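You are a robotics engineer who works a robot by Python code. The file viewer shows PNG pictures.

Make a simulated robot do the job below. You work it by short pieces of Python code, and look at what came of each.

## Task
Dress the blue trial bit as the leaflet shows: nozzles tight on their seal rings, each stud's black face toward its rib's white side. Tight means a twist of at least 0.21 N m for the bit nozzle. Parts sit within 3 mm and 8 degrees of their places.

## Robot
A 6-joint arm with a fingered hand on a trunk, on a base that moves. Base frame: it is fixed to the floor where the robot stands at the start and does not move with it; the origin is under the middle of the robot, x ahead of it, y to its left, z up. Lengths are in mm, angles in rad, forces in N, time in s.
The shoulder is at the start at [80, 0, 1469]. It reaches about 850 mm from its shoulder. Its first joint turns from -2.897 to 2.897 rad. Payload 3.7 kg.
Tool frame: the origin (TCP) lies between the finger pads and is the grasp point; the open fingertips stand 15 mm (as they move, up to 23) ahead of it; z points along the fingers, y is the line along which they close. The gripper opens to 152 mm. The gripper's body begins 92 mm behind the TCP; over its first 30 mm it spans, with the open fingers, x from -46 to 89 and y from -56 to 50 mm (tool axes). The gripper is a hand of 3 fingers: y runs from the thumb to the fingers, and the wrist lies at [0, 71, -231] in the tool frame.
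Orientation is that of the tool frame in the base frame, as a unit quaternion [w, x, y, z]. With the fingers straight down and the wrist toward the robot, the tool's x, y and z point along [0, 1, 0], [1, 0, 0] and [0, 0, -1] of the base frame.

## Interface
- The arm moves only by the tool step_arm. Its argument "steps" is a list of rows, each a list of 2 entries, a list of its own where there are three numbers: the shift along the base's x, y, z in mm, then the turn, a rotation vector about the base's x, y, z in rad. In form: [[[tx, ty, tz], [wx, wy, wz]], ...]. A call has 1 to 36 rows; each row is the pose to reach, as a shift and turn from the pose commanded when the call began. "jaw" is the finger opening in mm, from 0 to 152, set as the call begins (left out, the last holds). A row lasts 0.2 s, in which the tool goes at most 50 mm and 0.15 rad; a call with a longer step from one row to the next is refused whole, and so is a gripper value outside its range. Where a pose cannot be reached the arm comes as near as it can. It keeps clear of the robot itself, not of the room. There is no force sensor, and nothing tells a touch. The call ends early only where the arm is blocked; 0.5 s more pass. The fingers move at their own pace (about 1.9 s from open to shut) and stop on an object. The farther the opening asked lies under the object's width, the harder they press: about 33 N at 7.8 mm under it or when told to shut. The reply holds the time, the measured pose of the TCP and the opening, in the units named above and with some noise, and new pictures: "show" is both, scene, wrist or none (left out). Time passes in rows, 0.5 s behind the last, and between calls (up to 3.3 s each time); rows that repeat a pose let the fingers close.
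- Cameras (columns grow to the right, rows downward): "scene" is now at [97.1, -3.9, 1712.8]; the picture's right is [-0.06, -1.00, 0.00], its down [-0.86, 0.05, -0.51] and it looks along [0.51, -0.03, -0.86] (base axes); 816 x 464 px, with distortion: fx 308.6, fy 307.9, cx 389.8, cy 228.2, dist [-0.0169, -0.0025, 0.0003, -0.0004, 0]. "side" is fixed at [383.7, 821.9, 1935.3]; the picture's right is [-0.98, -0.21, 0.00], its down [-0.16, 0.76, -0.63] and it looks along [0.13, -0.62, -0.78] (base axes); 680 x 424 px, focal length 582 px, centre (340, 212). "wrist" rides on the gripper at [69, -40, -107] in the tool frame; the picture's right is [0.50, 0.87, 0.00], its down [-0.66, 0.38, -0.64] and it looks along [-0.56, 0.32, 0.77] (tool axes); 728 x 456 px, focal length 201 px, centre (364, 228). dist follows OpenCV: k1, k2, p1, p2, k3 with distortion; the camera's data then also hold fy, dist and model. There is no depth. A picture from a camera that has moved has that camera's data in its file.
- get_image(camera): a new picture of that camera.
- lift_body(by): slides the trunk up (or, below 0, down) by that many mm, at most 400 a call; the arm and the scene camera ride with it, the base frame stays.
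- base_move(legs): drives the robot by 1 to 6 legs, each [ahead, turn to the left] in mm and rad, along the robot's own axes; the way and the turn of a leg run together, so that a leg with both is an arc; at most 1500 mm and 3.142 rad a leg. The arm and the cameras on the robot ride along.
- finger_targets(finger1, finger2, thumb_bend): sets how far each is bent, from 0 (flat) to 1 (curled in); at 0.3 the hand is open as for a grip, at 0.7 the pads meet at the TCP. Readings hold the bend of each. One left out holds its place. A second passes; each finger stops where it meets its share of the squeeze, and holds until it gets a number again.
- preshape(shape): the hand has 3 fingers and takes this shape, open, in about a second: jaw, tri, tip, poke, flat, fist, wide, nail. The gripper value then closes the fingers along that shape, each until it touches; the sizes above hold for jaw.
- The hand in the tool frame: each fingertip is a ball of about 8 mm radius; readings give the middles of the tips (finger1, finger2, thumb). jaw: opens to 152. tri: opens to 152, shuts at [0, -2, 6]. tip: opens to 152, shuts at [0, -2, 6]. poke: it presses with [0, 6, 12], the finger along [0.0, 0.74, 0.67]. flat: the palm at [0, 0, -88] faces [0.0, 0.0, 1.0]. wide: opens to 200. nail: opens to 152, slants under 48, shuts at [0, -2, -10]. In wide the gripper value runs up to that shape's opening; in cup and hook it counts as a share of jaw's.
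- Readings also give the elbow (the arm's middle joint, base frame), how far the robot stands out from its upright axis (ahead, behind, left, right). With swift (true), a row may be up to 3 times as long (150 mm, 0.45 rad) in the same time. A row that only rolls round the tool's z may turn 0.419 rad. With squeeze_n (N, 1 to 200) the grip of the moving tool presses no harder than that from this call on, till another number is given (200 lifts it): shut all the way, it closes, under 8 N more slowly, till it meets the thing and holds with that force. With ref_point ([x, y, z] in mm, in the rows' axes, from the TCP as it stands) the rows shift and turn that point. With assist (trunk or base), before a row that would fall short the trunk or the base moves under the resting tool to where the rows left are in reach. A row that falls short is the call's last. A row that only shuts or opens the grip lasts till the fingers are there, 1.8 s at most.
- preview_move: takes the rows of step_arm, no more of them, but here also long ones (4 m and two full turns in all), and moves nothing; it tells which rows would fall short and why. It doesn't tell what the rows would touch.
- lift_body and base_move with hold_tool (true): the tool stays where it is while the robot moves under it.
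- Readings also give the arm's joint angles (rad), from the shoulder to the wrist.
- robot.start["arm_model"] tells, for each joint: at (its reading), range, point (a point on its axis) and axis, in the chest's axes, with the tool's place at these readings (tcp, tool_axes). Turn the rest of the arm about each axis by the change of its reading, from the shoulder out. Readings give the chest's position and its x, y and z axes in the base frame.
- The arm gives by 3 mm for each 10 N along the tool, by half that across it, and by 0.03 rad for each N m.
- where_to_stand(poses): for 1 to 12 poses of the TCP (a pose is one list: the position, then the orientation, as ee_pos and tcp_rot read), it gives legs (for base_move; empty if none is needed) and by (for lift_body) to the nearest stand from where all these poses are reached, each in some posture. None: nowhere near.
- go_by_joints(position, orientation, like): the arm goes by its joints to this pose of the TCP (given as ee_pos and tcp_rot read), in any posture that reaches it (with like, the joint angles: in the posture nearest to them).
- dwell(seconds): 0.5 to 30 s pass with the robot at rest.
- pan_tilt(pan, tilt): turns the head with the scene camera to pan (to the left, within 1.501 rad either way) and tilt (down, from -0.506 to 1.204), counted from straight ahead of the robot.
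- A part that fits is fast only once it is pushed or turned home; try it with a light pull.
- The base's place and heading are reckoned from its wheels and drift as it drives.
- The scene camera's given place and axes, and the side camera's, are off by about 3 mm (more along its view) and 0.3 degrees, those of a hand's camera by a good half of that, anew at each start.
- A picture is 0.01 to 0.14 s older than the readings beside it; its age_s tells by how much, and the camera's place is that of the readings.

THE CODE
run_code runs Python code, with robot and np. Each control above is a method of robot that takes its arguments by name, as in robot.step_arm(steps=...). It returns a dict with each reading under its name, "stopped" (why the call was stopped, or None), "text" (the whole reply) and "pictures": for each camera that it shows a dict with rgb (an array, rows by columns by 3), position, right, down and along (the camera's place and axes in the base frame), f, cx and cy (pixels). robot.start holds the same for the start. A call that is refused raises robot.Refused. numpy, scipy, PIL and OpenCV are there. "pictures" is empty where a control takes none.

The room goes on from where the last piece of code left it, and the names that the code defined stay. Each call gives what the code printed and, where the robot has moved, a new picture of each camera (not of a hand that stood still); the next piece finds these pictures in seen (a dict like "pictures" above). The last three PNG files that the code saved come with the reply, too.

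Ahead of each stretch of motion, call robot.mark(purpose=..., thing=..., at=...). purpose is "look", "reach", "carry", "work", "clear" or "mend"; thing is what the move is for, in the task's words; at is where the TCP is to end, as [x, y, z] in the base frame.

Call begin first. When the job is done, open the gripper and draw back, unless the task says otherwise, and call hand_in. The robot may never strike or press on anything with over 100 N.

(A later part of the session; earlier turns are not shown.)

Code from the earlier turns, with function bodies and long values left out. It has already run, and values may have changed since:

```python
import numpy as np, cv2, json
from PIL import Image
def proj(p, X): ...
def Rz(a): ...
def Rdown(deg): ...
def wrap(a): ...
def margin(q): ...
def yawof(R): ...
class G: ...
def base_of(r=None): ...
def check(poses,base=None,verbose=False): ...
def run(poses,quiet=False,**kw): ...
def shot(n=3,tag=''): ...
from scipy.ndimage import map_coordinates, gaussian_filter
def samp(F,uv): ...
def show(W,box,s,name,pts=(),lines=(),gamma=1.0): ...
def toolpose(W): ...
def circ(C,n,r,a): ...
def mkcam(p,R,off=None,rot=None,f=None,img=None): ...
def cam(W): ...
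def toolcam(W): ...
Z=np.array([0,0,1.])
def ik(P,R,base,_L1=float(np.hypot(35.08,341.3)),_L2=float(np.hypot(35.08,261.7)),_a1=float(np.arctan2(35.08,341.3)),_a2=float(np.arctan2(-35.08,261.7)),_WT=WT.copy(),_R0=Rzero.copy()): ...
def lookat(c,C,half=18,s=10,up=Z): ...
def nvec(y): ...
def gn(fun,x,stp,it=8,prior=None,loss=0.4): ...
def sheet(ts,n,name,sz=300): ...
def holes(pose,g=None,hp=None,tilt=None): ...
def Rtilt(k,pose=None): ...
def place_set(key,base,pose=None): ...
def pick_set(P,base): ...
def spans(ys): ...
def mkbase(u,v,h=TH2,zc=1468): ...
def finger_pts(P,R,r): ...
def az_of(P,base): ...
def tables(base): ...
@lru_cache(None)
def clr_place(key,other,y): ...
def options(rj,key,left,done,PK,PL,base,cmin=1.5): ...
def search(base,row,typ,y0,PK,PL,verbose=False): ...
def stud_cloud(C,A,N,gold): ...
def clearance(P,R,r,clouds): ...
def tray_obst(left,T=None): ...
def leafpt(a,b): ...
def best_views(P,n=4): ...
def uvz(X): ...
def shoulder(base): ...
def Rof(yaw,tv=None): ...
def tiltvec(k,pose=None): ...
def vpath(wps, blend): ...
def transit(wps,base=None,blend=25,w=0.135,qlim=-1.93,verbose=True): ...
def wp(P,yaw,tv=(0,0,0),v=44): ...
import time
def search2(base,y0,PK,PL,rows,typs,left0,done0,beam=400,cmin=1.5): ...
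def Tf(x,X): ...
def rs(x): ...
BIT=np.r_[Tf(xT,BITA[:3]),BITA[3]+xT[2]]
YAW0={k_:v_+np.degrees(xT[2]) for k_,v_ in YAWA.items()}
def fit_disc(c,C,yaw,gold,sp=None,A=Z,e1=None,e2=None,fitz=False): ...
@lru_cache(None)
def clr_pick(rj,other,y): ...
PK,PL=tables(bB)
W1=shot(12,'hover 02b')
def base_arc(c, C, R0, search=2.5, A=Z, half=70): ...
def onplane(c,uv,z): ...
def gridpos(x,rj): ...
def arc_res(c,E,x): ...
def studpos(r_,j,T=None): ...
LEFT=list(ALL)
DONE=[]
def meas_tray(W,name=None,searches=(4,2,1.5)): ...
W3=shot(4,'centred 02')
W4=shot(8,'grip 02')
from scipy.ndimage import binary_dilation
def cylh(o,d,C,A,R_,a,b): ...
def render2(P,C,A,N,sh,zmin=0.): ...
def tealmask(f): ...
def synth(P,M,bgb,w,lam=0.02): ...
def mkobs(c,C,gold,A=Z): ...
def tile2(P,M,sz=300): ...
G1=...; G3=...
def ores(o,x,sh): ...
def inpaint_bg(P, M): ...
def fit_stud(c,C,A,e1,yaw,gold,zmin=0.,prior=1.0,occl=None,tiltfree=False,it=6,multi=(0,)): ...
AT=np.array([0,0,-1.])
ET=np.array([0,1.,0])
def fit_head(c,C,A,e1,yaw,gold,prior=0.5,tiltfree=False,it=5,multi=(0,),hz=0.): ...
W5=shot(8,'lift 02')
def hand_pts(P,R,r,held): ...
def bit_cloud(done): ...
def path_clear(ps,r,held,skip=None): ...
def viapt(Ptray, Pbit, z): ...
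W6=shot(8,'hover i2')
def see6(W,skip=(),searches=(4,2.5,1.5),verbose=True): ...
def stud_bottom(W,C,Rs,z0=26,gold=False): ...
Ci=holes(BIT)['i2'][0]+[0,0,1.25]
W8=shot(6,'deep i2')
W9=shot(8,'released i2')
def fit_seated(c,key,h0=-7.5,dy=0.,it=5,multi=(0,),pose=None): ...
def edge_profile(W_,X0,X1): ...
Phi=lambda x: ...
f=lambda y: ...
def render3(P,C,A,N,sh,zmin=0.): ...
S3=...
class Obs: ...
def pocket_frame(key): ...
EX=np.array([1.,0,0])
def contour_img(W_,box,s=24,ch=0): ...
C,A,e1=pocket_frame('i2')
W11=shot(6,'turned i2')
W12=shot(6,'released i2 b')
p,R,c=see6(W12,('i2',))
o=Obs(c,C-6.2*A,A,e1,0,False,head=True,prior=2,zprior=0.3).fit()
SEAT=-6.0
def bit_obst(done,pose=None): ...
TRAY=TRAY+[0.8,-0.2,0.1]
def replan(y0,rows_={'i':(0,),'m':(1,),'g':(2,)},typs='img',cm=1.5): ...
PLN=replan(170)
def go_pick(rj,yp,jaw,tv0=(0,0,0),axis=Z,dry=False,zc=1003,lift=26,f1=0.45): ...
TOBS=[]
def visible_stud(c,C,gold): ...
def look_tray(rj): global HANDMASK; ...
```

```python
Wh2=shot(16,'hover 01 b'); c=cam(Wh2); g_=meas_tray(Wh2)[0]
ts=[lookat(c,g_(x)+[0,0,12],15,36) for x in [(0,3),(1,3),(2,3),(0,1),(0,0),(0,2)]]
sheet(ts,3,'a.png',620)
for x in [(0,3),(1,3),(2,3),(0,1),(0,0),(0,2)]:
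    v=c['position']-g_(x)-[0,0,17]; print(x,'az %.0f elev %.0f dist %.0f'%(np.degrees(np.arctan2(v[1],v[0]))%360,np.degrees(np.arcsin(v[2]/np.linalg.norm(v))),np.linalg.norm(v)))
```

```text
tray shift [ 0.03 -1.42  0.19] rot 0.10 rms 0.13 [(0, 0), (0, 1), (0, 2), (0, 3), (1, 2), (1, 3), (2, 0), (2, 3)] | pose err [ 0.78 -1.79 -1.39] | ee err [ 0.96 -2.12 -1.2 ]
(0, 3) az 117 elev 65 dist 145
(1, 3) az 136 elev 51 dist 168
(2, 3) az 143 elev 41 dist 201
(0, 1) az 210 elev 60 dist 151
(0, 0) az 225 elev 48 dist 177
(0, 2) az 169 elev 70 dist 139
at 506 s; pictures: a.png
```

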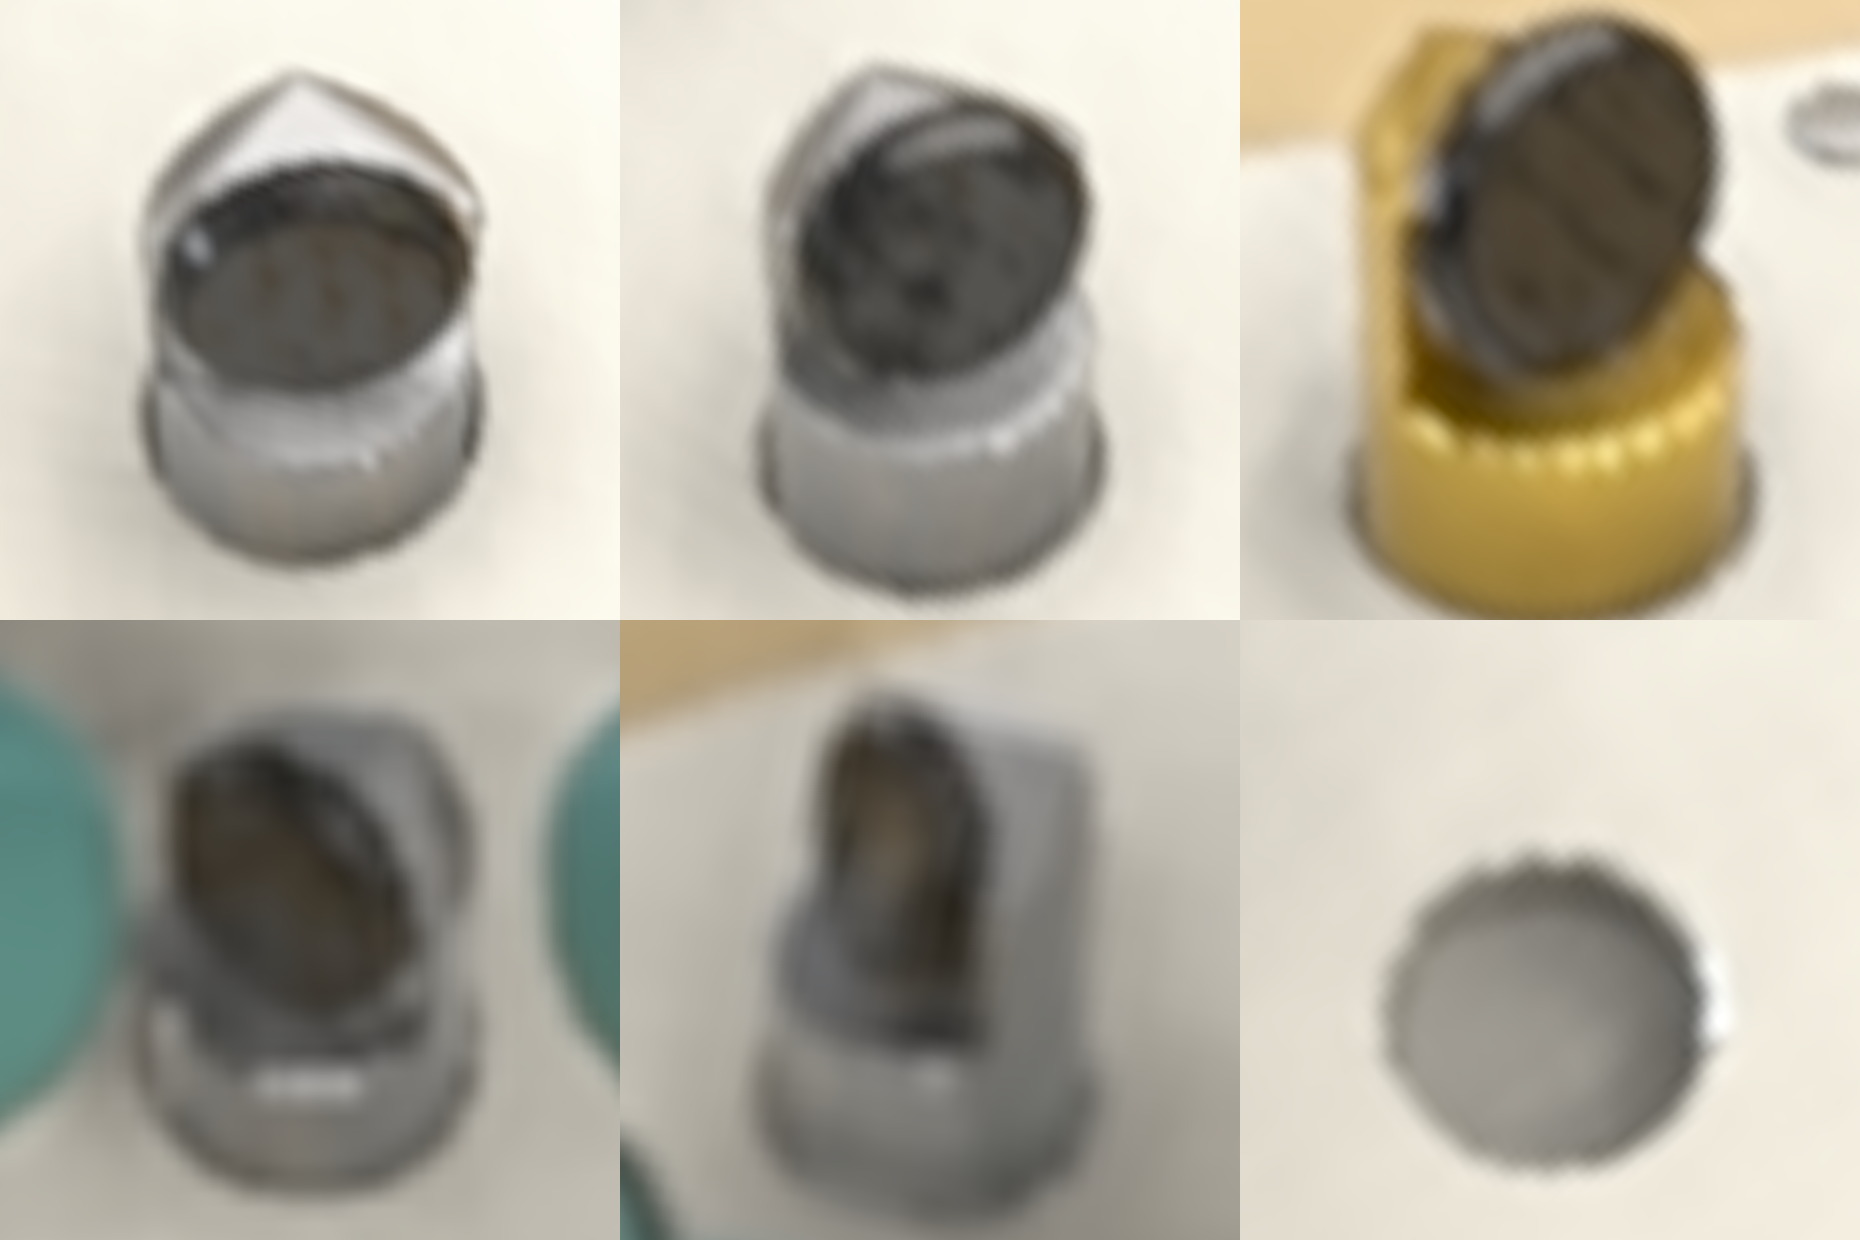

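```python
def render3(P,C,A,N,sh,zmin=0.):
    Rs,h1,rd,hd,xd,td,rk,h2,ap,ww,mm=sh; Rh=Rs; F=np.array([N,np.cross(A,N),A]); o=F@(P['o']-C); d=P['d']@F.T; X_,Y_,Z_=np.eye(3)
    t1,cap1,n1=cylh(o,d,np.zeros(3),Z_,Rs,zmin,h1)
    n=np.array([np.cos(rk),0,np.sin(rk)]); D=np.array([xd,0,hd]); t3,cap3,n3=cylh(o,d,D,n,rd,-td,0)
    L_=np.hypot(ww,ap-1); Ap=np.array([-ap,0,h2])
    pl=[(Z_,Ap),(np.array([-ww/L_,(ap-1)/L_,mm]),Ap),(np.array([-ww/L_,-(ap-1)/L_,mm]),Ap),(n,D-td*n),(-Z_,np.array([0,0,h1-1]))]
    Nn=np.array([p[0] for p in pl]); num=np.array([(p[1]-o)@p[0] for p in pl]); dn=d@Nn.T; dn=np.where(abs(dn)<1e-9,1e-9,dn); tt=num/dn
    aa=d[:,0]**2+d[:,1]**2+1e-12; bb=d[:,:2]@o[:2]; ds=bb*bb-aa*(o[:2]@o[:2]-Rh*Rh); sq=np.sqrt(np.maximum(ds,0))
    ti=np.c_[np.where(dn<0,tt,-np.inf),(-bb-sq)/aa]; fid=ti.argmax(1); t2=ti.max(1); t2=np.where((ds>0)&(t2<np.minimum(np.where(dn>0,tt,np.inf).min(1),(-bb+sq)/aa)),t2,np.inf)
    tm=np.minimum(np.minimum(t1,t2),t3-1e-3); hit=np.isfinite(tm); a1=hit&(t1==tm); a2=hit&(t2==tm)&~a1; a3=hit&~a1&~a2
    s1=a1&~cap1; n1=np.nan_to_num(n1); n3=np.nan_to_num(n3); rim=a3&~cap3; bk=a2&(fid==5); n2=(o+d*np.where(bk,t2,0)[:,None])/Rh
    L=[a3&cap3,rim,s1,a1&cap1,a2&(fid==0),a2&(fid==1),a2&(fid==2),a2&(fid==3),bk,np.where(bk,n2[:,0],0),np.where(bk,n2[:,1],0)]
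    ang=np.arctan2(n3[:,1],n3[:,2])
    for a0 in np.radians([-60,-30,0,30,60]): L.append(0.5*np.where(rim,np.clip(1-abs(ang-a0)/0.52,0,1),0))
    k=P['k']; H,Wd=P['shape']; M=np.array(L,np.float32).reshape(len(L),H//k,k,Wd//k,k).mean((2,4))
    return gaussian_filter(M,(0,0.7,0.7))
NC=9
def _rend(s,x=None,sh=None):
    M=render3(s.P,*s.pose(x),S3['g' if s.gold else 's'] if sh is None else sh,s.zmin); M[[2,3]]=0; return M
def _refresh(s):
    M=s.rend(); cov=M[:NC].sum(0); f=s.P['img']; s.bg=inpaint_bg(s.P,np.concatenate([M[:NC],M[:1]*0])); front=tealmask(f)&(cov>0.92)&(f[...,1]>60)
    s.w=(binary_dilation(cov>0.1,iterations=2)&~binary_dilation(front,iterations=2)).astype(float).ravel()
def _res(s,x,sh=None):
    M=s.rend(x,sh); n=len(M); Y=(s.P['img']/255-(1-M[:NC].sum(0))[...,None]*s.bg).reshape(-1,3)*s.w[:,None]; B=M.reshape(n,-1).T*s.w[:,None]
    pr=np.zeros((n,3)); pr[:2]=0.17; pr[2:NC]=np.array([.6,.47,.2]) if s.gold else 0.45; lam=np.full(n,0.2); lam[1]=3; co=np.linalg.solve(B.T@B+np.diag(lam),B.T@Y+lam[:,None]*pr); E=B@co-Y
    return np.r_[E.mean(1)*7,(E[:,2]-E[:,0])*12,(E[:,1]-E[:,0])*10,x[0]*s.prior,x[1]*s.prior,x[3:]*(s.zprior or 0)]
def _tile(s,sz=300):
    M=s.rend(); P=s.P; k=sz/max(P['img'].shape[:2]); a=cv2.resize(P['img'],None,fx=k,fy=k,interpolation=cv2.INTER_CUBIC); a=(255*np.clip(a/255,0,1)**0.75).astype(np.uint8).copy()
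    for m,col in ((M[:NC].sum(0),(0,255,0)),(M[4],(0,128,255)),(M[0]+M[1],(255,0,0))):
        mm=(cv2.resize(m,None,fx=k,fy=k,interpolation=cv2.INTER_CUBIC)>0.5).astype(np.uint8); cs,_=cv2.findContours(mm,cv2.RETR_LIST,cv2.CHAIN_APPROX_NONE); cv2.drawContours(a,cs,-1,col,1)
    return a[:sz,:sz]
Obs.rend,Obs.refresh,Obs.res,Obs.tile=_rend,_refresh,_res,_tile
S3={'s':np.array([7.85,9.3,7.0,17.3,2.3,2.5,0.19,21.0,7.8,5.5,0.45]),'g':np.array([9.35,11,8.5,19.6,2.3,2.5,0.2,24.5,9.3,6.6,0.45])}
YAW0.update({(0,1):165,(0,3):122,(1,3):160})
OB=[]
for W_,gg,lst in ((Wh2,g_,[(0,3),(1,3),(0,1),(0,0),(2,3),(2,0)]),(W1,G1,[(0,2),(0,3),(1,1),(2,0),(2,2),(2,3)]),(W3,G3,[(0,2),(1,1),(2,0),(2,2)])):
    for rj in lst: o=Obs(cam(W_),gg(rj),Z,EX,YAW0[rj],rj[0]==2,head=True,tag=W_['tag']+str(rj)); o.rj=rj; OB.append(o)
t0=time.time()
for it in range(4):
    for o in OB: o.fit(1,3)
    for ty in 'sg':
        os_=[o for o in OB if o.gold==(ty=='g')]; idx=[2,3,4,5,6,7,8,9,10]; s0=S3[ty].copy()
        def full(y): z=s0.copy(); z[idx]=y; return z
        y,rms=gn(lambda y:np.concatenate([o.res(o.x,full(y)) for o in os_]),s0[idx],np.array([.2,.3,.2,.2,.025,.4,.25,.3,.06]),it=2,loss=0.4); S3[ty]=full(y)
    print(S3['s'].round(2),S3['g'].round(2),round(time.time()-t0))
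for W_ in (W4,W5,W6,W8): OB.append(Obs(toolcam(W_),[0.35,0.9,15.11],AT,ET,126,False,head=True,prior=0.5,tag=W_['tag']))
C,A,e1=pocket_frame('i2')
for W_ in (W9,W12): OB.append(Obs(mkcam(*W_['p6'],img=W_['f32']),C-6.2*A,A,e1,-4,False,head=True,prior=2,zprior=0.3,tag=W_['tag']))
for o in OB: o.fit(2,4); print(o.tag,o.x.round(1),round(o.rms,3))
sheet([o.tile() for o in OB],6,'a.png',300)
```

```text
[ 7.85  9.3   6.97 17.54  2.59  2.97  0.18 21.59  7.73  5.17  0.54] [ 9.35 11.    8.59 19.66  2.33  2.47  0.2  23.97  9.75  6.45  0.57] 31
[ 7.85  9.3   6.93 17.67  2.79  3.19  0.18 21.88  7.71  5.09  0.57] [ 9.35 11.    8.62 19.69  2.35  2.53  0.21 23.66 10.37  6.4   0.69] 61
[ 7.85  9.3   6.9  17.75  2.93  3.34  0.18 22.01  7.68  5.    0.64] [ 9.35 11.    8.63 19.74  2.39  2.58  0.21 23.63 10.52  6.42  0.7 ] 91
[ 7.85  9.3   6.89 17.78  3.01  3.42  0.19 21.89  7.66  5.03  0.76] [ 9.35 11.    8.64 19.77  2.41  2.59  0.21 23.56 10.76  6.33  0.79] 121
hover 01 b(0, 3) [  0.2  -0.3 124.7] 0.27
hover 01 b(1, 3) [  0.6  -0.9 165.4] 0.207
hover 01 b(0, 1) [  0.4   0.3 162.5] 0.133
hover 01 b(0, 0) [  0.2   0.4 154.3] 0.147
hover 01 b(2, 3) [  0.1  -0.3 187.3] 0.226
hover 01 b(2, 0) [ -0.8   0.  132.5] 0.235
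hover 02b(0, 2) [  0.4   0.  184.1] 0.125
hover 02b(0, 3) [  0.2  -0.3 121.7] 0.169
hover 02b(1, 1) [  0.    0.1 117.5] 0.16
hover 02b(2, 0) [ -0.7   0.1 133. ] 0.231
hover 02b(2, 2) [ -0.8   0.4 182.5] 0.23
hover 02b(2, 3) [ -0.4   0.1 192.9] 0.189
centred 02(0, 2) [  0.6  -0.3 190.4] 0.147
centred 02(1, 1) [  0.2  -0.  118.9] 0.143
centred 02(2, 0) [ -0.1   0.1 133.1] 0.227
centred 02(2, 2) [ -0.3   0.3 182.3] 0.227
grip 02 [  0.7  -0.7 132.1] 0.183
lift 02 [  0.6  -0.6 127.5] 0.186
hover i2 [  0.4  -0.6 127.3] 0.253
deep i2 [  0.5  -0.5 129.3] 0.215
released i2 [ 0.5 -0.1 -2.1  1. ] 0.224
released i2 b [ 0.8 -0.2 -1.5  1.2] 0.238
at 506 s; pictures: a.png
```

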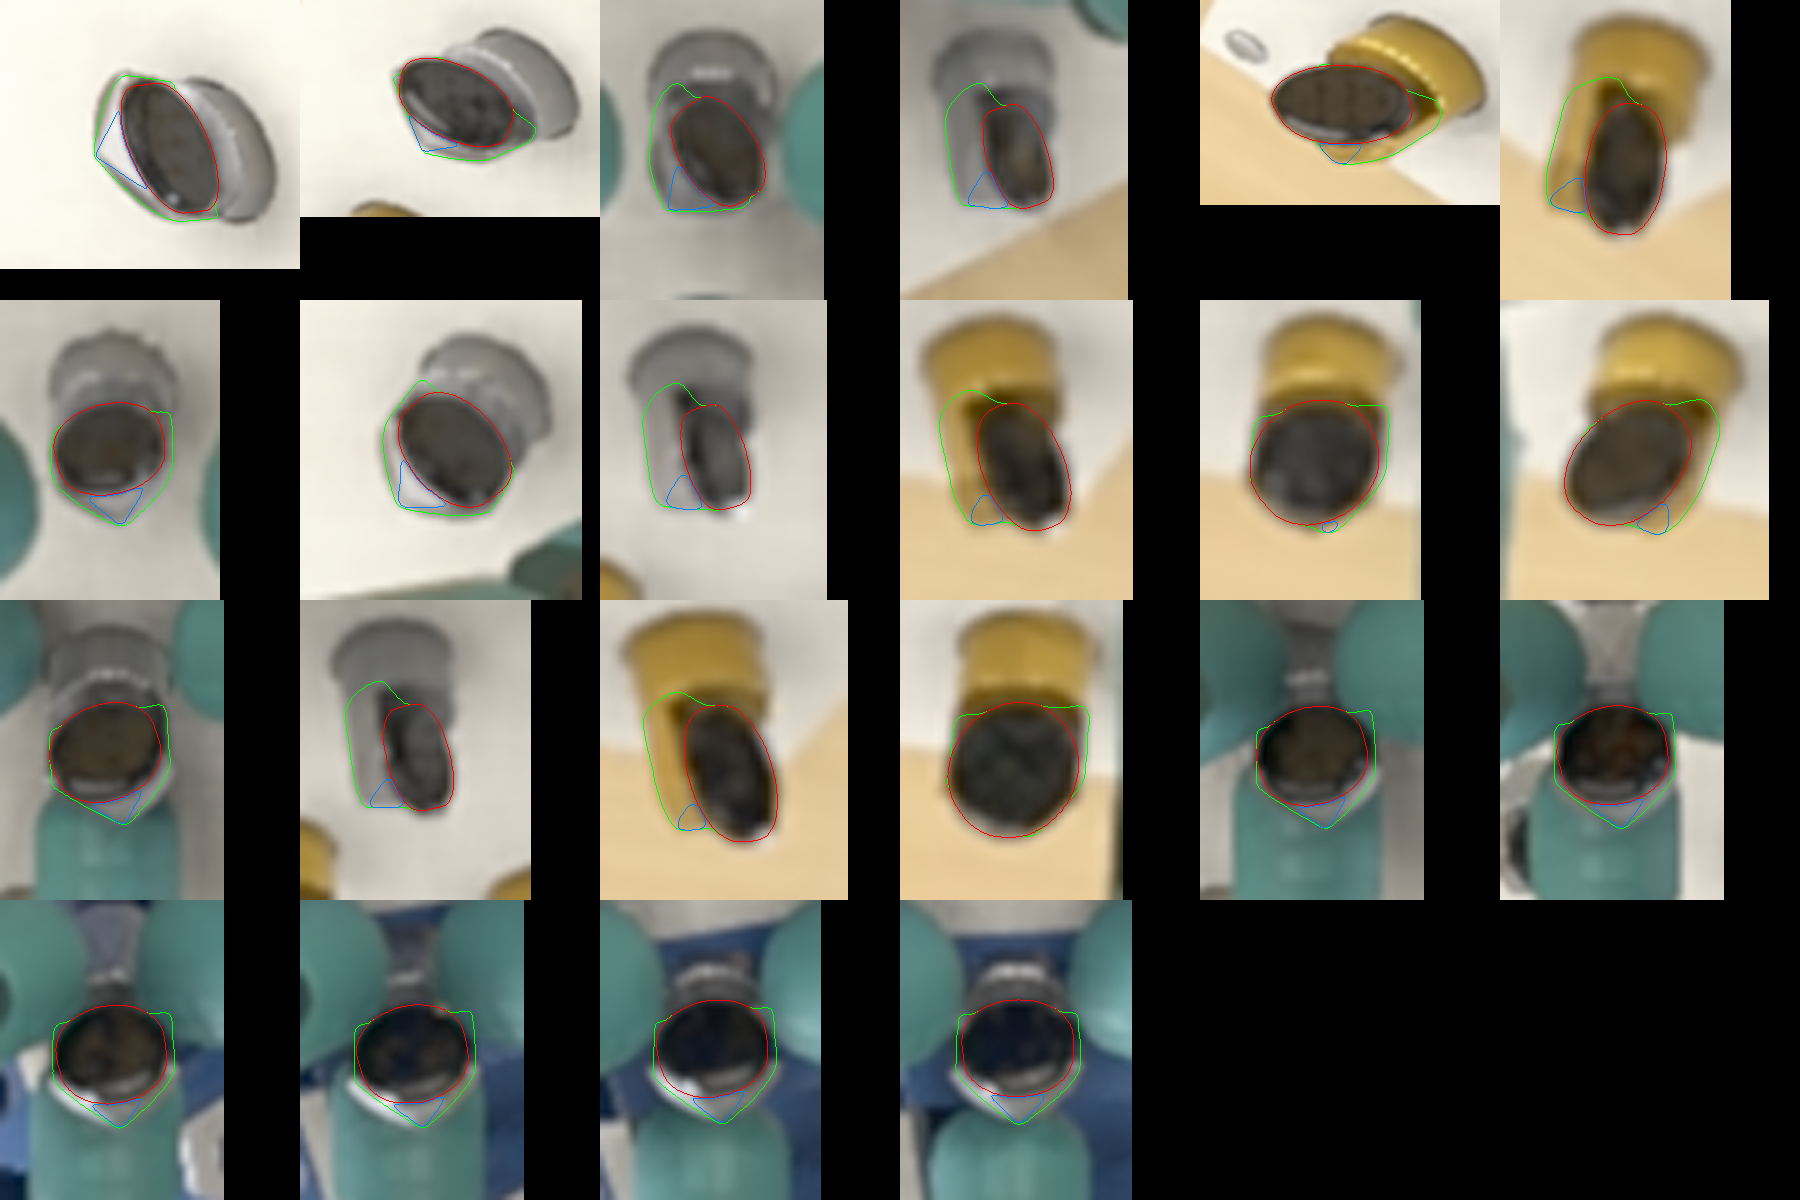

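```python
class Ob2(Obs):
    def rend(s,x=None,sh=None): return render3(s.P,*s.pose(x),S3['g' if s.gold else 's'] if sh is None else sh,s.zmin)[:11]
    def refresh(s):
        f=s.P['img']/255; U=0; Hd=0
        for d_ in (-14,0,14):
            x=s.x.copy(); x[2]+=d_; M=s.rend(x); U=np.maximum(U,M[:NC].sum(0)); Hd=np.maximum(Hd,M[[0,1,4,5,6,7,8]].sum(0))
        M=s.rend(); m=binary_dilation(U>0.2,iterations=2); tl=tealmask(s.P['img'])&(s.P['img'][...,1]>55)
        w=(~m).astype(float); out=np.zeros_like(f); den=np.zeros(m.shape)
        # background also from clearly coloured (finger or blue) pixels close to the outline
        col=(tl|((f[...,2]>f[...,0]*1.35+0.03)&(f[...,2]>0.3)))&~binary_dilation(M[:NC].sum(0)>0.2,iterations=1); w=np.maximum(w,col)
        for sg,k in ((0.8,1),(2,0.02),(5,0.0005)): out+=k*gaussian_filter(f*w[...,None],(sg,sg,0)); den+=k*gaussian_filter(w,sg)
        s.bg=np.where((w>0)[...,None],f,out/np.maximum(den,1e-9)[...,None])
        low=(M[2]+M[3])>0.5; front=tl&((M[:NC].sum(0)>0.92)|low)
        s.alpha=np.clip(gaussian_filter(front.astype(float),0.6)*1.6,0,1)
        s.w=(binary_dilation(Hd>0.2,iterations=2)*(1-s.alpha)**2).ravel()
    def res(s,x,sh=None):
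        M=s.rend(x,sh); n=len(M); Y=(s.P['img']/255-(1-M[:NC].sum(0))[...,None]*s.bg).reshape(-1,3)*s.w[:,None]; B=M.reshape(n,-1).T*s.w[:,None]
        pr=np.zeros((n,3)); pr[:2]=0.17; pr[2:NC]=np.array([.6,.47,.2]) if s.gold else 0.5; lam=np.full(n,0.5); lam[1]=12; co=np.linalg.solve(B.T@B+np.diag(lam),B.T@Y+lam[:,None]*pr); E=B@co-Y
        return np.r_[E.mean(1)*7,(E[:,2]-E[:,0])*10,(E[:,1]-E[:,0])*10,x[0]*s.prior,x[1]*s.prior,x[3:]*(s.zprior or 0)]
    def cost(s,x): r=s.res(x); return np.sum(np.sqrt(1+(r/0.35)**2)-1)
    def scan(s,span=16,step=4):
        x0=s.x.copy(); ys=x0[2]+np.arange(-span,span+.1,step); cs=[]; xs=[]; idx=[0,1]+([3] if len(x0)>3 else [])
        for y in ys:
            def full(v): x=x0.copy(); x[idx]=v; x[2]=y; return x
            v,_=gn(lambda v:s.res(full(v)),x0[idx],np.full(len(idx),0.25),it=3,loss=0.35); xs.append(full(v)); cs.append(s.cost(full(v)))
        cs=np.array(cs); i=int(np.argmin(cs)); lo,hi=max(0,i-2),min(len(ys),i+3); pc=np.polyfit(ys[lo:hi]-ys[i],cs[lo:hi],2)
        s.x=xs[i]; s.x[2]=ys[i]+(np.clip(-pc[1]/2/pc[0],-step,step) if pc[0]>0 else 0); s.sig=np.sqrt(cs.min()/s.w.sum()*12/max(pc[0],1e-3)); s.cs=cs; s.rms=cs.min()/s.w.sum(); return s
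    def fit(s,rounds=2,it=3):
        s.x,_=gn(s.res,s.x,np.array([.25,.25,2.5,.3][:len(s.x)]),it=it,loss=0.35); s.refresh()
        if rounds>1: s.scan()
        return s
S3={'s':np.array([7.85,11,6.95,18.2,3.0,3.0,0.18,22.3,7.7,5.0,0.55]),'g':np.array([9.35,11.2,8.5,20.2,3.0,3.0,0.19,25.0,9.2,6.0,0.55])}
YAW0.update({(2,0):138,(2,2):168,(2,3):187,(1,1):122})
OB=[]
for W_,gg,lst in ((Wh2,g_,[(0,3),(1,3),(0,1),(0,0),(2,3),(2,0)]),(W1,G1,[(0,2),(0,3),(1,1),(2,0),(2,2),(2,3)]),(W3,G3,[(0,2),(1,1),(2,0),(2,2)])):
    for rj in lst: o=Ob2(cam(W_),gg(rj),Z,EX,YAW0[rj],rj[0]==2,head=True,prior=3,tag=W_['tag']+str(rj)); o.rj=rj; OB.append(o)
t0=time.time()
for it in range(3):
    for o in OB: o.fit(1,3)
    for ty in 'sg':
        os_=[o for o in OB if o.gold==(ty=='g')]; idx=[1,2,3,4,5,6,7,9,10]; s0=S3[ty].copy()
        def full(y): z=s0.copy(); z[idx]=y; return z
        y,rms=gn(lambda y:np.concatenate([o.res(o.x,full(y)) for o in os_]),s0[idx],np.array([.3,.2,.3,.2,.2,.025,.4,.3,.06]),it=2,loss=0.35); S3[ty]=full(y)
    print(S3['s'].round(2),S3['g'].round(2),round(time.time()-t0))
for W_ in (W4,W5,W6,W8): OB.append(Ob2(toolcam(W_),[0.35,0.9,15.11],AT,ET,126,False,head=True,prior=0.5,tag=W_['tag']))
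C,A,e1=pocket_frame('i2')
for W_ in (W9,W12): OB.append(Ob2(mkcam(*W_['p6'],img=W_['f32']),C-6.2*A,A,e1,-4,False,head=True,zmin=6,prior=2,zprior=0.3,tag=W_['tag']))
for o in OB: o.fit(); print(o.tag,o.x.round(1),'sig %.1f rms %.2f'%(o.sig,o.rms),(o.cs-o.cs.min()).round(0))
sheet([o.tile() for o in OB],6,'a.png',300); print(time.time()-t0)
```

```text
[ 7.85 10.35  6.92 18.4   3.05  3.02  0.19 22.2   7.7   5.11  0.62] [ 9.35 10.86  8.52 20.12  2.93  2.97  0.18 24.27  9.2   6.29  0.61] 33
[ 7.85 10.03  6.94 18.42  3.07  3.    0.2  21.94  7.7   5.27  0.76] [ 9.35 10.71  8.53 20.09  2.91  2.98  0.18 24.12  9.2   6.54  0.6 ] 63
[ 7.85  9.98  6.94 18.45  3.08  2.96  0.2  21.62  7.7   5.48  0.95] [ 9.35 10.66  8.54 20.04  2.91  3.01  0.18 24.1   9.2   6.64  0.6 ] 93
hover 01 b(0, 3) [  0.1  -0.3 122.9] sig 1.2 rms 0.57 [806. 549. 293. 104.   0. 112. 310. 524. 744.]
hover 01 b(1, 3) [  0.4  -0.4 161.7] sig 2.4 rms 0.48 [153.  95.  35.   2.   0.  35.  94. 194. 315.]
hover 01 b(0, 1) [  0.4   0.2 165.4] sig 2.9 rms 0.26 [89. 54. 27.  6.  0.  8. 21. 36. 51.]
hover 01 b(0, 0) [  0.1  -0.1 156.6] sig 2.4 rms 0.32 [160. 105.  51.  13.   0.  17.  41.  73.  95.]
hover 01 b(2, 3) [  0.1  -0.1 187.7] sig 1.0 rms 0.54 [ 896.  702.  424.  148.    0.  151.  489.  909. 1352.]
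hover 01 b(2, 0) [ -0.6  -0.1 132.1] sig 1.9 rms 0.64 [455. 302. 157.  50.   0.  27. 112. 191. 274.]
hover 02b(0, 2) [  0.3   0.2 186.4] sig 3.2 rms 0.29 [77. 50. 25. 10.  0.  4. 20. 39. 69.]
hover 02b(0, 3) [  0.1  -0.3 121.1] sig 2.1 rms 0.34 [174. 114.  68.  20.   0.  14.  55. 102. 138.]
hover 02b(1, 1) [ -0.1  -0.1 118.2] sig 1.9 rms 0.25 [162. 109.  62.  16.   0.  12.  43.  77.  97.]
hover 02b(2, 0) [ -0.7  -0.  132.1] sig 2.5 rms 0.73 [338. 217. 116.  32.   0.  25.  70. 124. 184.]
hover 02b(2, 2) [ -0.3   0.3 174.2] sig 5.1 rms 0.49 [52. 31. 11.  0.  3.  1.  4. 14. 28.]
hover 02b(2, 3) [ -0.2   0.4 190.8] sig 2.1 rms 0.40 [141.  95.  51.  14.   0.  19.  84. 178. 275.]
centred 02(0, 2) [  0.4  -0.  188.1] sig 3.5 rms 0.28 [79. 47. 24.  8.  0.  7. 13. 38. 76.]
centred 02(1, 1) [  0.   -0.2 118.9] sig 1.3 rms 0.18 [235. 149.  76.  22.   0.  27.  82. 146. 200.]
centred 02(2, 0) [ -0.3  -0.2 132.6] sig 1.7 rms 0.55 [546. 341. 174.  40.   0.  40. 127. 231. 323.]
centred 02(2, 2) [ -0.1   0.3 177.8] sig 3.8 rms 0.52 [40. 32. 17.  8.  0.  6. 39. 70. 85.]
grip 02 [  0.6  -0.3 132. ] sig 3.6 rms 0.37 [92. 61. 35. 15.  4.  0. 12. 32. 60.]
lift 02 [  0.4  -0.4 126.6] sig 4.5 rms 0.47 [69. 40. 16.  4.  0.  3. 19. 41. 73.]
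hover i2 [  0.3  -0.4 126.8] sig 3.1 rms 0.54 [141.  95.  51.  14.   0.  15.  42.  90. 147.]
deep i2 [  0.4  -0.5 126.7] sig 2.8 rms 0.47 [158. 100.  48.  10.   0.   7.  40.  95. 157.]
released i2 [ -0.   -0.1 -10.    0. ] sig 2.6 rms 0.46 [113.  62.  20.   0.   3.  40.  90. 153. 220.]
released i2 b [ 1.  -0.1  0.8  1.3] sig 2.9 rms 0.45 [187. 122.  71.  21.   1.   0.  18.  59. 111.]
214.90183210372925
at 506 s; pictures: a.png
```

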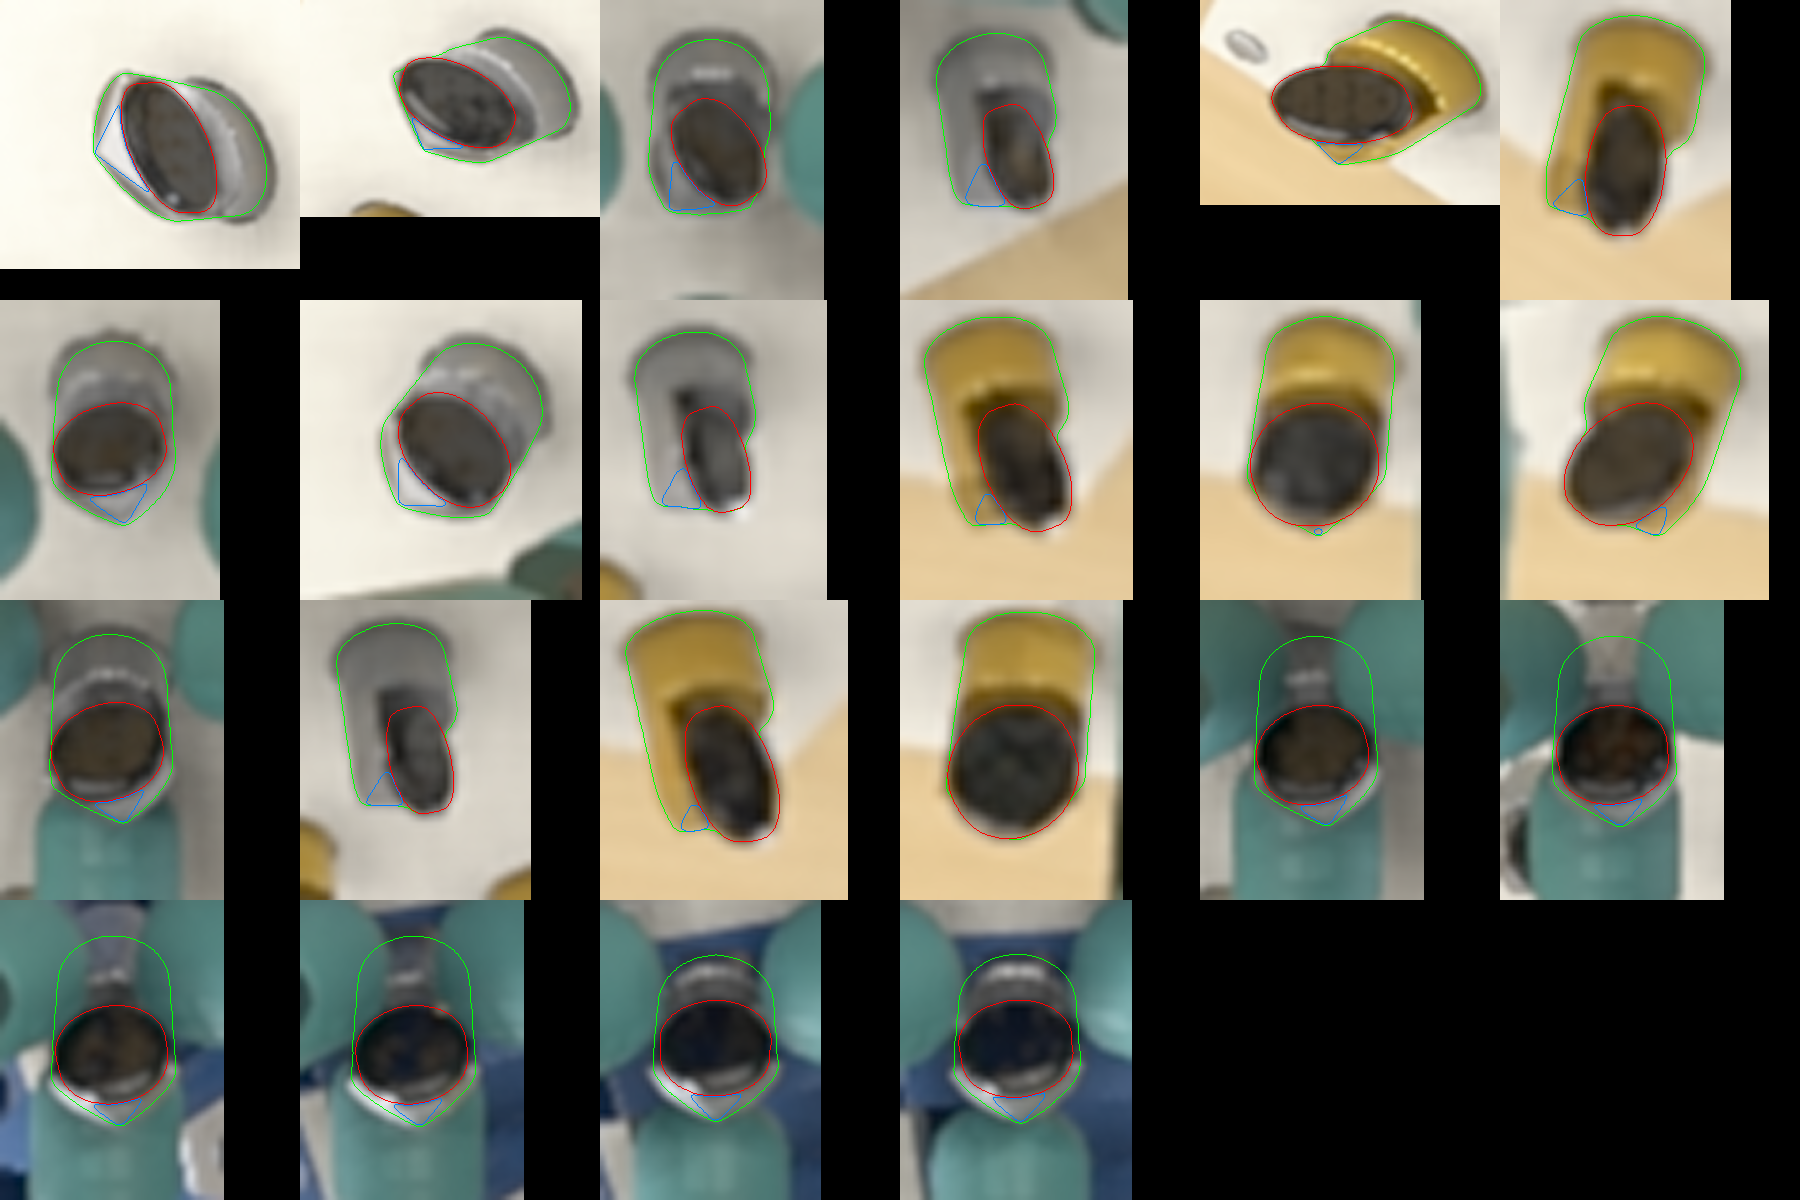

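```python
S3['s']=np.array([7.85,10.3,6.94,18.4,3.05,3.0,0.19,22.1,7.7,5.2,0.65])
YAW0.update({(0,3):122,(1,3):161,(0,1):165,(0,0):156.6,(2,3):188,(2,0):132.3,(1,1):118.7,(2,2):174})
def look_tray(rj,others=True):
    global HANDMASK
    W=shot(6,'hover %d%d'%rj); g_,p,R=meas_tray(W); c=cam(W); W['g']=g_; ts=[]
    f=W['f32']; HANDMASK=gaussian_filter(binary_dilation(tealmask(f),iterations=1).astype(np.float32),1)
    for x in [rj]+[x for x in LEFT if x!=rj and others]:
        if x!=rj and not visible_stud(c,g_(x),x[0]==2): continue
        o=Ob2(c,g_(x),Z,EX,YAW0[x],x[0]==2,head=True,prior=3,tag=W['tag']); o.rj=x; o.fit(); TOBS.append((x,o.x[2],o.sig,W['tag'])); ts.append(o.tile())
        print('  ',x,'yaw %.1f +-%.1f (was %.0f) off'%(o.x[2],o.sig,YAW0[x]),o.x[:2].round(1),'rms %.2f'%o.rms)
    print('stud in tool',R.T@(g_(rj)-p)); sheet(ts,4,'a.png',300); return W
TOBS=[]
def do_pick(W,rj,yp=None,hz=16.3,sq=15):
    p,R=toolpose(W); C=W['g'](rj); yp=G.yaw if yp is None else yp; Rn=Rz(np.radians(yp-G.yaw))@R
    d=C-(p+Rn@np.array([0.1,0.3,hz])); Pg=G.P+d; print('shift',d.round(2))
    ps=transit([wp(G.P,G.yaw),wp(np.r_[Pg[:2],G.P[2]-7],yp,v=9),wp(Pg,yp,v=11)],blend=3,verbose=False)
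    assert check(ps)>0.03
    r=run(ps,quiet=True); G.yaw=yp
    W2=shot(4,'at %d%d'%rj); g_,p,R=meas_tray(W2); t=R.T@(g_(rj)-p); print('stud in tool',t.round(2))
    if np.hypot(t[0]-0.1,t[1]-0.3)>1.6 or abs(t[2]-hz)>1.8: print('NOT CENTRED'); return None
    r=run([(G.P,G.R)],jaw=0,squeeze_n=sq)
    W3=shot(6,'grip %d%d'%rj); g_,p,R=meas_tray(W3); t=R.T@(g_(rj)-p); print('stud in tool',t.round(2))
    o=Ob2(toolcam(W3),t,AT,ET,YAW0[rj]-yp,rj[0]==2,head=True,prior=0.7,tag=W3['tag']).fit(); print('in hand: face %.1f +-%.1f (expected %.1f) head'%(o.x[2],o.sig,YAW0[rj]-yawof(R) if abs(YAW0[rj]-yawof(R)-o.x[2])<180 else YAW0[rj]-yp),o.pose()[0].round(2),'rms %.2f'%o.rms)
    G.held=dict(rj=rj,t=t,head=o.pose()[0],rel=o.x[2],gold=rj[0]==2); LEFT.remove(rj)
    Image.fromarray(np.hstack([show(W3,(334,175,394,245),7,None,gamma=0.7),np.pad(o.tile(490),((0,0),(0,0),(0,0)))[:490]]) if o.tile(490).shape[0]==490 else o.tile(490)).save('b.png')
    return W3
Wh2['g']=g_
Wg=do_pick(Wh2,(0,1))
```

```text
shift [ -0.41   0.13 -25.12]
tray shift [-0.89 -0.97 -0.09] rot 0.06 rms 0.19 [(0, 0), (0, 1), (0, 2), (0, 3), (1, 2), (1, 3), (2, 0), (2, 1), (2, 2), (2, 3)] | pose err [ 1.   -0.44 -1.26] | ee err [ 2.67 -1.55 -0.88]
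stud in tool [ 1.27 -0.59 16.72]
t 507.8 stop None pos [515.3, -272.4, 792.8] err [ 2.57 -1.25 -0.78] rerr(deg) [-0.34  0.69  0.57] yaw 90.6 w 12.3 zc 1469.9
   tips [[12.5, 7.2, 5.7], [-12.3, 7.5, 5.8], [0.0, -15.2, 5.9]] q [0.084, -0.195, 0.0, 1.494, -0.719, -1.047, -1.785]
tray shift [-0.94 -0.99 -0.15] rot 0.06 rms 0.19 [(0, 0), (0, 1), (0, 2), (0, 3), (1, 2), (1, 3), (2, 0), (2, 1), (2, 2), (2, 3)] | pose err [ 0.81 -0.2  -1.14] | ee err [ 2.57 -1.25 -0.78]
stud in tool [ 1.13 -0.85 16.9 ]
in hand: face 75.2 +-2.5 (expected 74.5) head [ 0.74 -0.51 16.9 ] rms 0.25
at 508 s; pictures: scene, wrist, side, b.png
```

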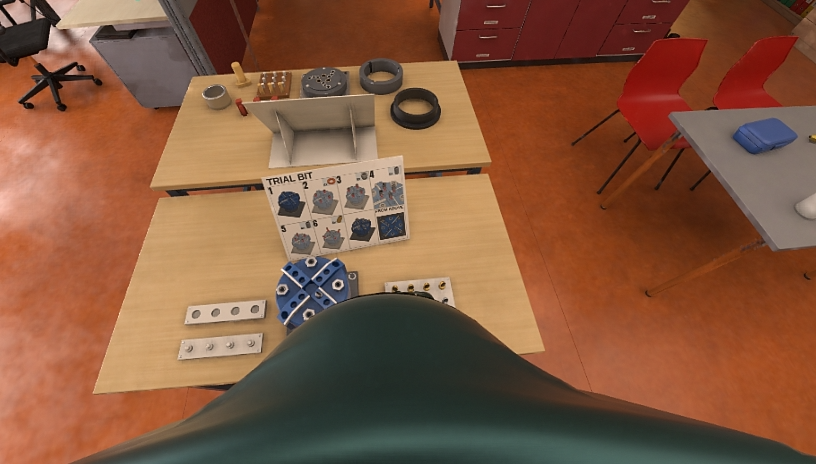

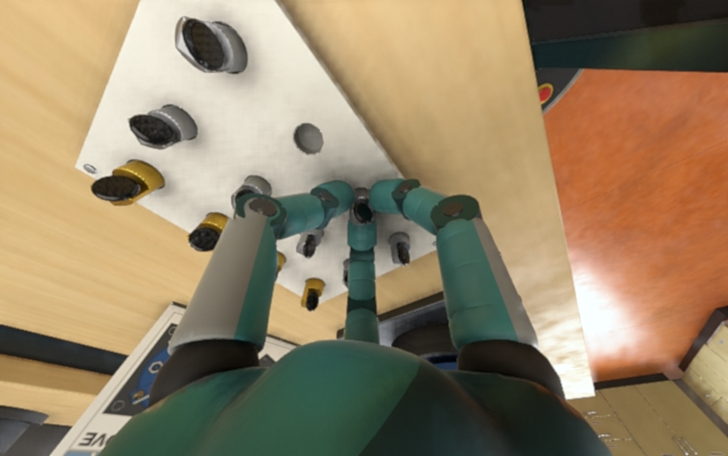

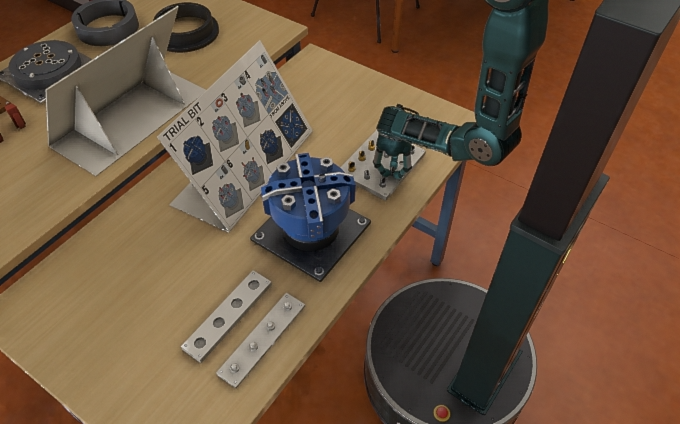

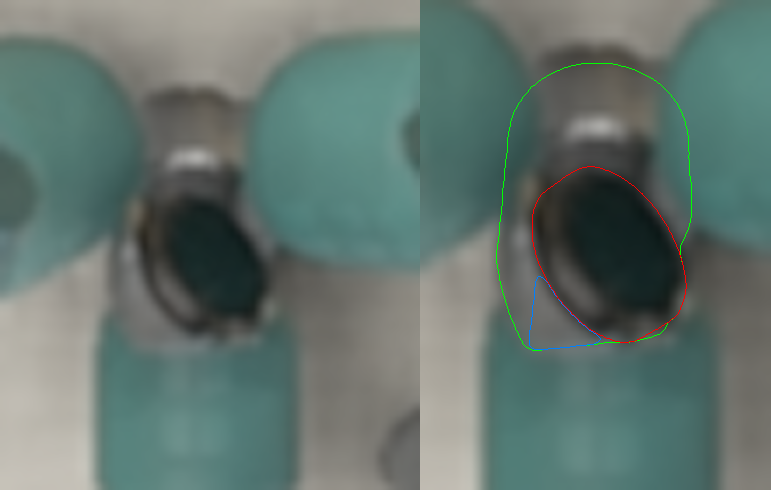

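```python
Wx=shot(6,'grip 01 later')
Image.fromarray(np.hstack([contour_img(W_,(340,180,387,235),12) for W_ in (Wg,Wx,W4)])).save('a.png')
print(Wx.get('age_s'),Wx.keys())
r_=robot.get_image(camera='wrist'); print({k:v for k,v in r_.items() if k not in('pictures','rgb')} if isinstance(r_,dict) else r_)
```

```text
0.039 dict_keys(['position', 'right', 'down', 'along', 'f', 'cx', 'cy', 'age_s', 'rgb', 'f32', 'tag', 'rd', 'cmd'])
{'stopped': None, 'text': 'taken', 'taken': ''}
at 508 s; pictures: a.png
```

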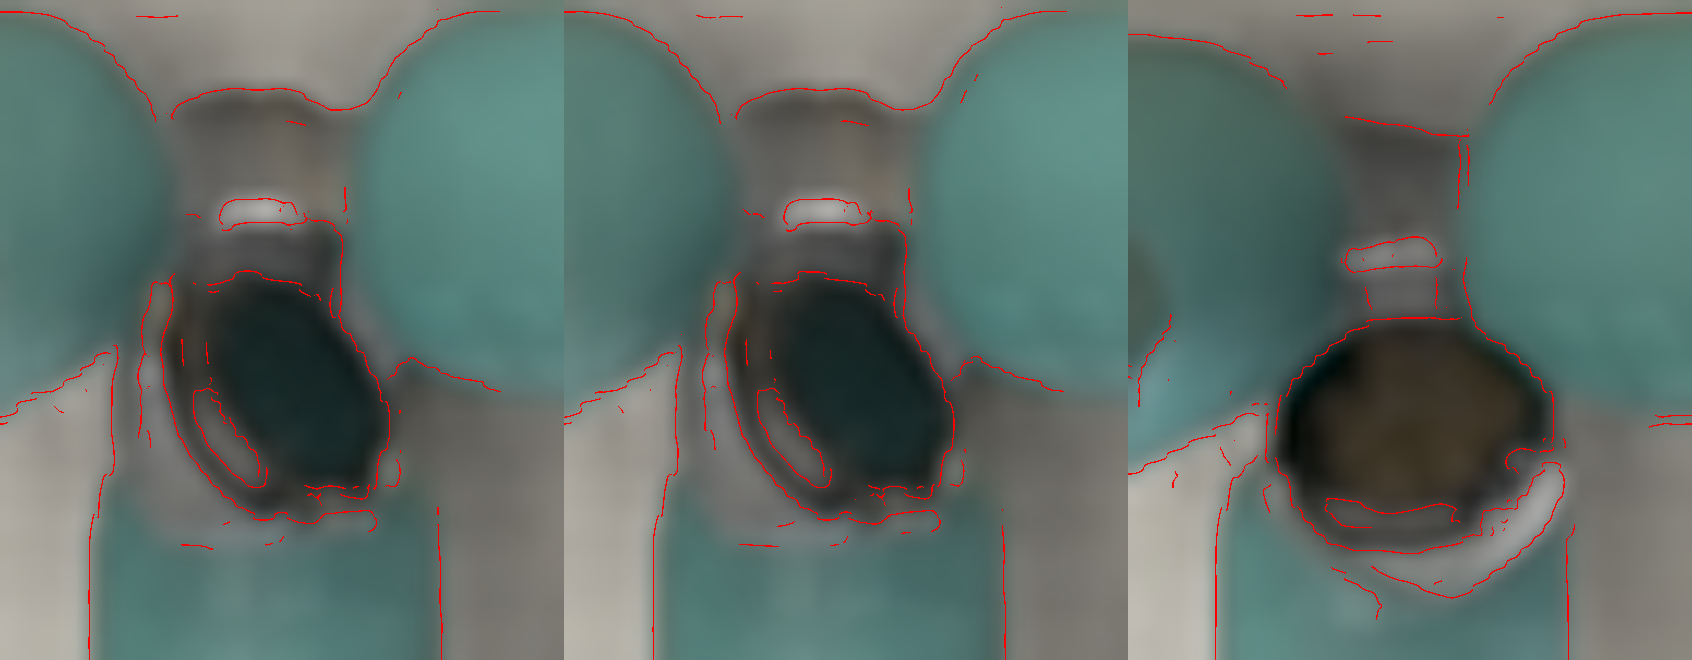

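```python
LB={'s':9.3,'g':9.3}
def target_yaw(key,rel,near):
    y=np.degrees(BIT[3])+90*int(key[1])+90-rel; return y+360*round((near-y)/360)
def carry(key,near,dry=False,zc=1006,f1=0.6,gap=11):
    h=G.held; C,A,e1=pocket_frame(key); yf=target_yaw(key,h['rel'],near); tv=tiltvec(int(key[1])) if key[0]=='g' else np.zeros(3); Rf=Rof(yf,tv)
    zb=h['t'][2]+LB['g' if h['gold'] else 's']; Ph=C+gap*A-Rf@np.array([h['t'][0],h['t'][1],zb]); P1=G.P+[0,0,40]; via=viapt(P1,Ph+14*A,zc)
    if np.linalg.norm((via-Ph-14*A)[:2])<45: via[:2]=(Ph+14*A)[:2]+45*(P1-Ph)[:2]/np.linalg.norm((P1-Ph)[:2])
    ps=transit([wp(G.P,G.yaw),wp(G.P+[0,0,12],G.yaw,v=9),wp(P1,G.yaw,v=25),wp(via,G.yaw+(yf-G.yaw)*f1,tv*0.45),wp(Ph+14*A,yf,tv),wp(Ph,yf,tv,v=14)],blend=[0,14,45,10])
    cl_=path_clear(ps,14,True); print('yaw %.1f -> %.1f'%(G.yaw,yf),'clear',cl_); print('margin',[round(float(margin(ik(p,R,base_of()))),2) for p,R in ps])
    if dry: return ps
    assert min(cl_[2:])>=3 and check(ps)>0.025
    robot.mark(purpose='carry',thing='gold stud' if h['gold'] else 'grey stud',at=[round(float(x)) for x in C+15*A])
    r=run([(G.P,G.R)]*0+ps); G.yaw=yf; G.tv=tv; return look_pocket(key)
SOBS=[]
def seated_obs(c,key,tag,dy=0.):
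    C,A,e1=pocket_frame(key); o=Ob2(c,C+SEAT*A,A,e1,dy,key[0]=='g',head=True,zmin=-SEAT,prior=3,zprior=0.6,tag=tag).fit(); SOBS.append((key,o.x.copy(),o.sig,o.rms,tag)); return o
def others_seated(W,c,skip=None):
    global HANDMASK
    HANDMASK=gaussian_filter(binary_dilation(tealmask(W['f32'])&(W['f32'][...,1]>50),iterations=1).astype(np.float32),1); ts=[]
    for k_ in DONE:
        C,A,e1=pocket_frame(k_)
        if k_==skip or not visible_stud(c,C+SEAT*A,k_[0]=='g'): continue
        o=seated_obs(c,k_,W['tag']); v=c['position']-C-12*A; v/=np.linalg.norm(v)
        print('   seated',k_,'face err %.1f +-%.1f'%(o.x[2],o.sig),'off',o.x[[0,1,3]].round(1),'rms %.2f'%o.rms,'view az %.0f el %.0f'%(np.degrees(np.arctan2(v@np.cross(A,e1),v@e1)),np.degrees(np.arcsin(v@A)))); ts.append(o.tile(400))
    return ts
def look_pocket(key,tag='hover '):
    h=G.held; W=shot(6,tag+key); p,R,c=see6(W,(key,)); C,A,e1=pocket_frame(key); print('pocket in tool',(R.T@(C-p)).round(2),'axis',(R.T@A).round(3))
    o=Ob2(toolcam(W),np.array([h['head'][0],h['head'][1],h['t'][2]]),AT,ET,h['rel'],h['gold'],head=True,prior=0.7,tag=W['tag']).fit(); W['o']=o
    N=R@o.pose()[2]; err=np.degrees(np.arctan2(N@np.cross(A,e1),N@e1)); W['err']=err
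    print('in hand: face %.1f +-%.1f (was %.1f) head'%(o.x[2],o.sig,h['rel']),o.pose()[0].round(2),'(was',h['head'].round(2),') rms %.2f | face error %.1f'%(o.rms,err))
    if tag=='hover ': print('end of stud',stud_bottom(W,(h['t']+o.pose()[0]-h['head']),S3['g' if h['gold'] else 's'][0],h['t'][2]+8.5).round(1),'expected %.1f'%(h['t'][2]+8.2))
    ts=[show(W,(334,165,394,245),5,None,gamma=0.7),o.tile(400)]+others_seated(W,c); sheet(ts,4,'a.png',400); return W
Wp=carry('i1',126)
```

```text
rows 13 relief 0 margin 0.16 max dq 0.15 reach 488
yaw 90.0 -> 127.9 clear [15, 17, 25, 33, 51, 61, 55, 51, 33, 19, 4, 12, 6]
margin [0.94, 0.92, 0.83, 0.71, 0.58, 0.46, 0.34, 0.23, 0.18, 0.16, 0.17, 0.2, 0.22]
t 510.9 stop None pos [668.0, -14.0, 982.4] err [ 0.16 -1.42 -2.88] rerr(deg) [-0.51  0.07  0.38] yaw 128.3 w 11.7 zc 1469.9
   tips [[11.2, 6.5, 6.7], [-10.7, 5.4, 5.3], [0.1, -14.1, 6.8]] q [-0.867, 0.124, 0.0, 1.885, -0.707, -1.778, -2.019]
6dof: corr [-0.86  0.38  0.06] [-0.09 -0.12 -0.14] med 0.08 n 185 462 | tool-cmd [-0.08  0.67 -2.11] [-0.65 -0.    0.15]
pocket in tool [ 1.24 -1.11 35.12] axis [ 0.01 -0.01 -1.  ]
in hand: face 75.8 +-2.3 (was 75.2) head [ 0.22 -0.53 16.9 ] (was [ 0.74 -0.51 16.9 ] ) rms 0.48 | face error 0.8
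end of stud [23.2 23.2 23.5 23.6 23.4 23.5 23.8] expected 25.1
   seated i2 face err 2.7 +-2.0 off [ 0.5 -0.5  2.2] rms 0.63 view az -47 el 78
at 511 s; pictures: scene, wrist, side, a.png
```

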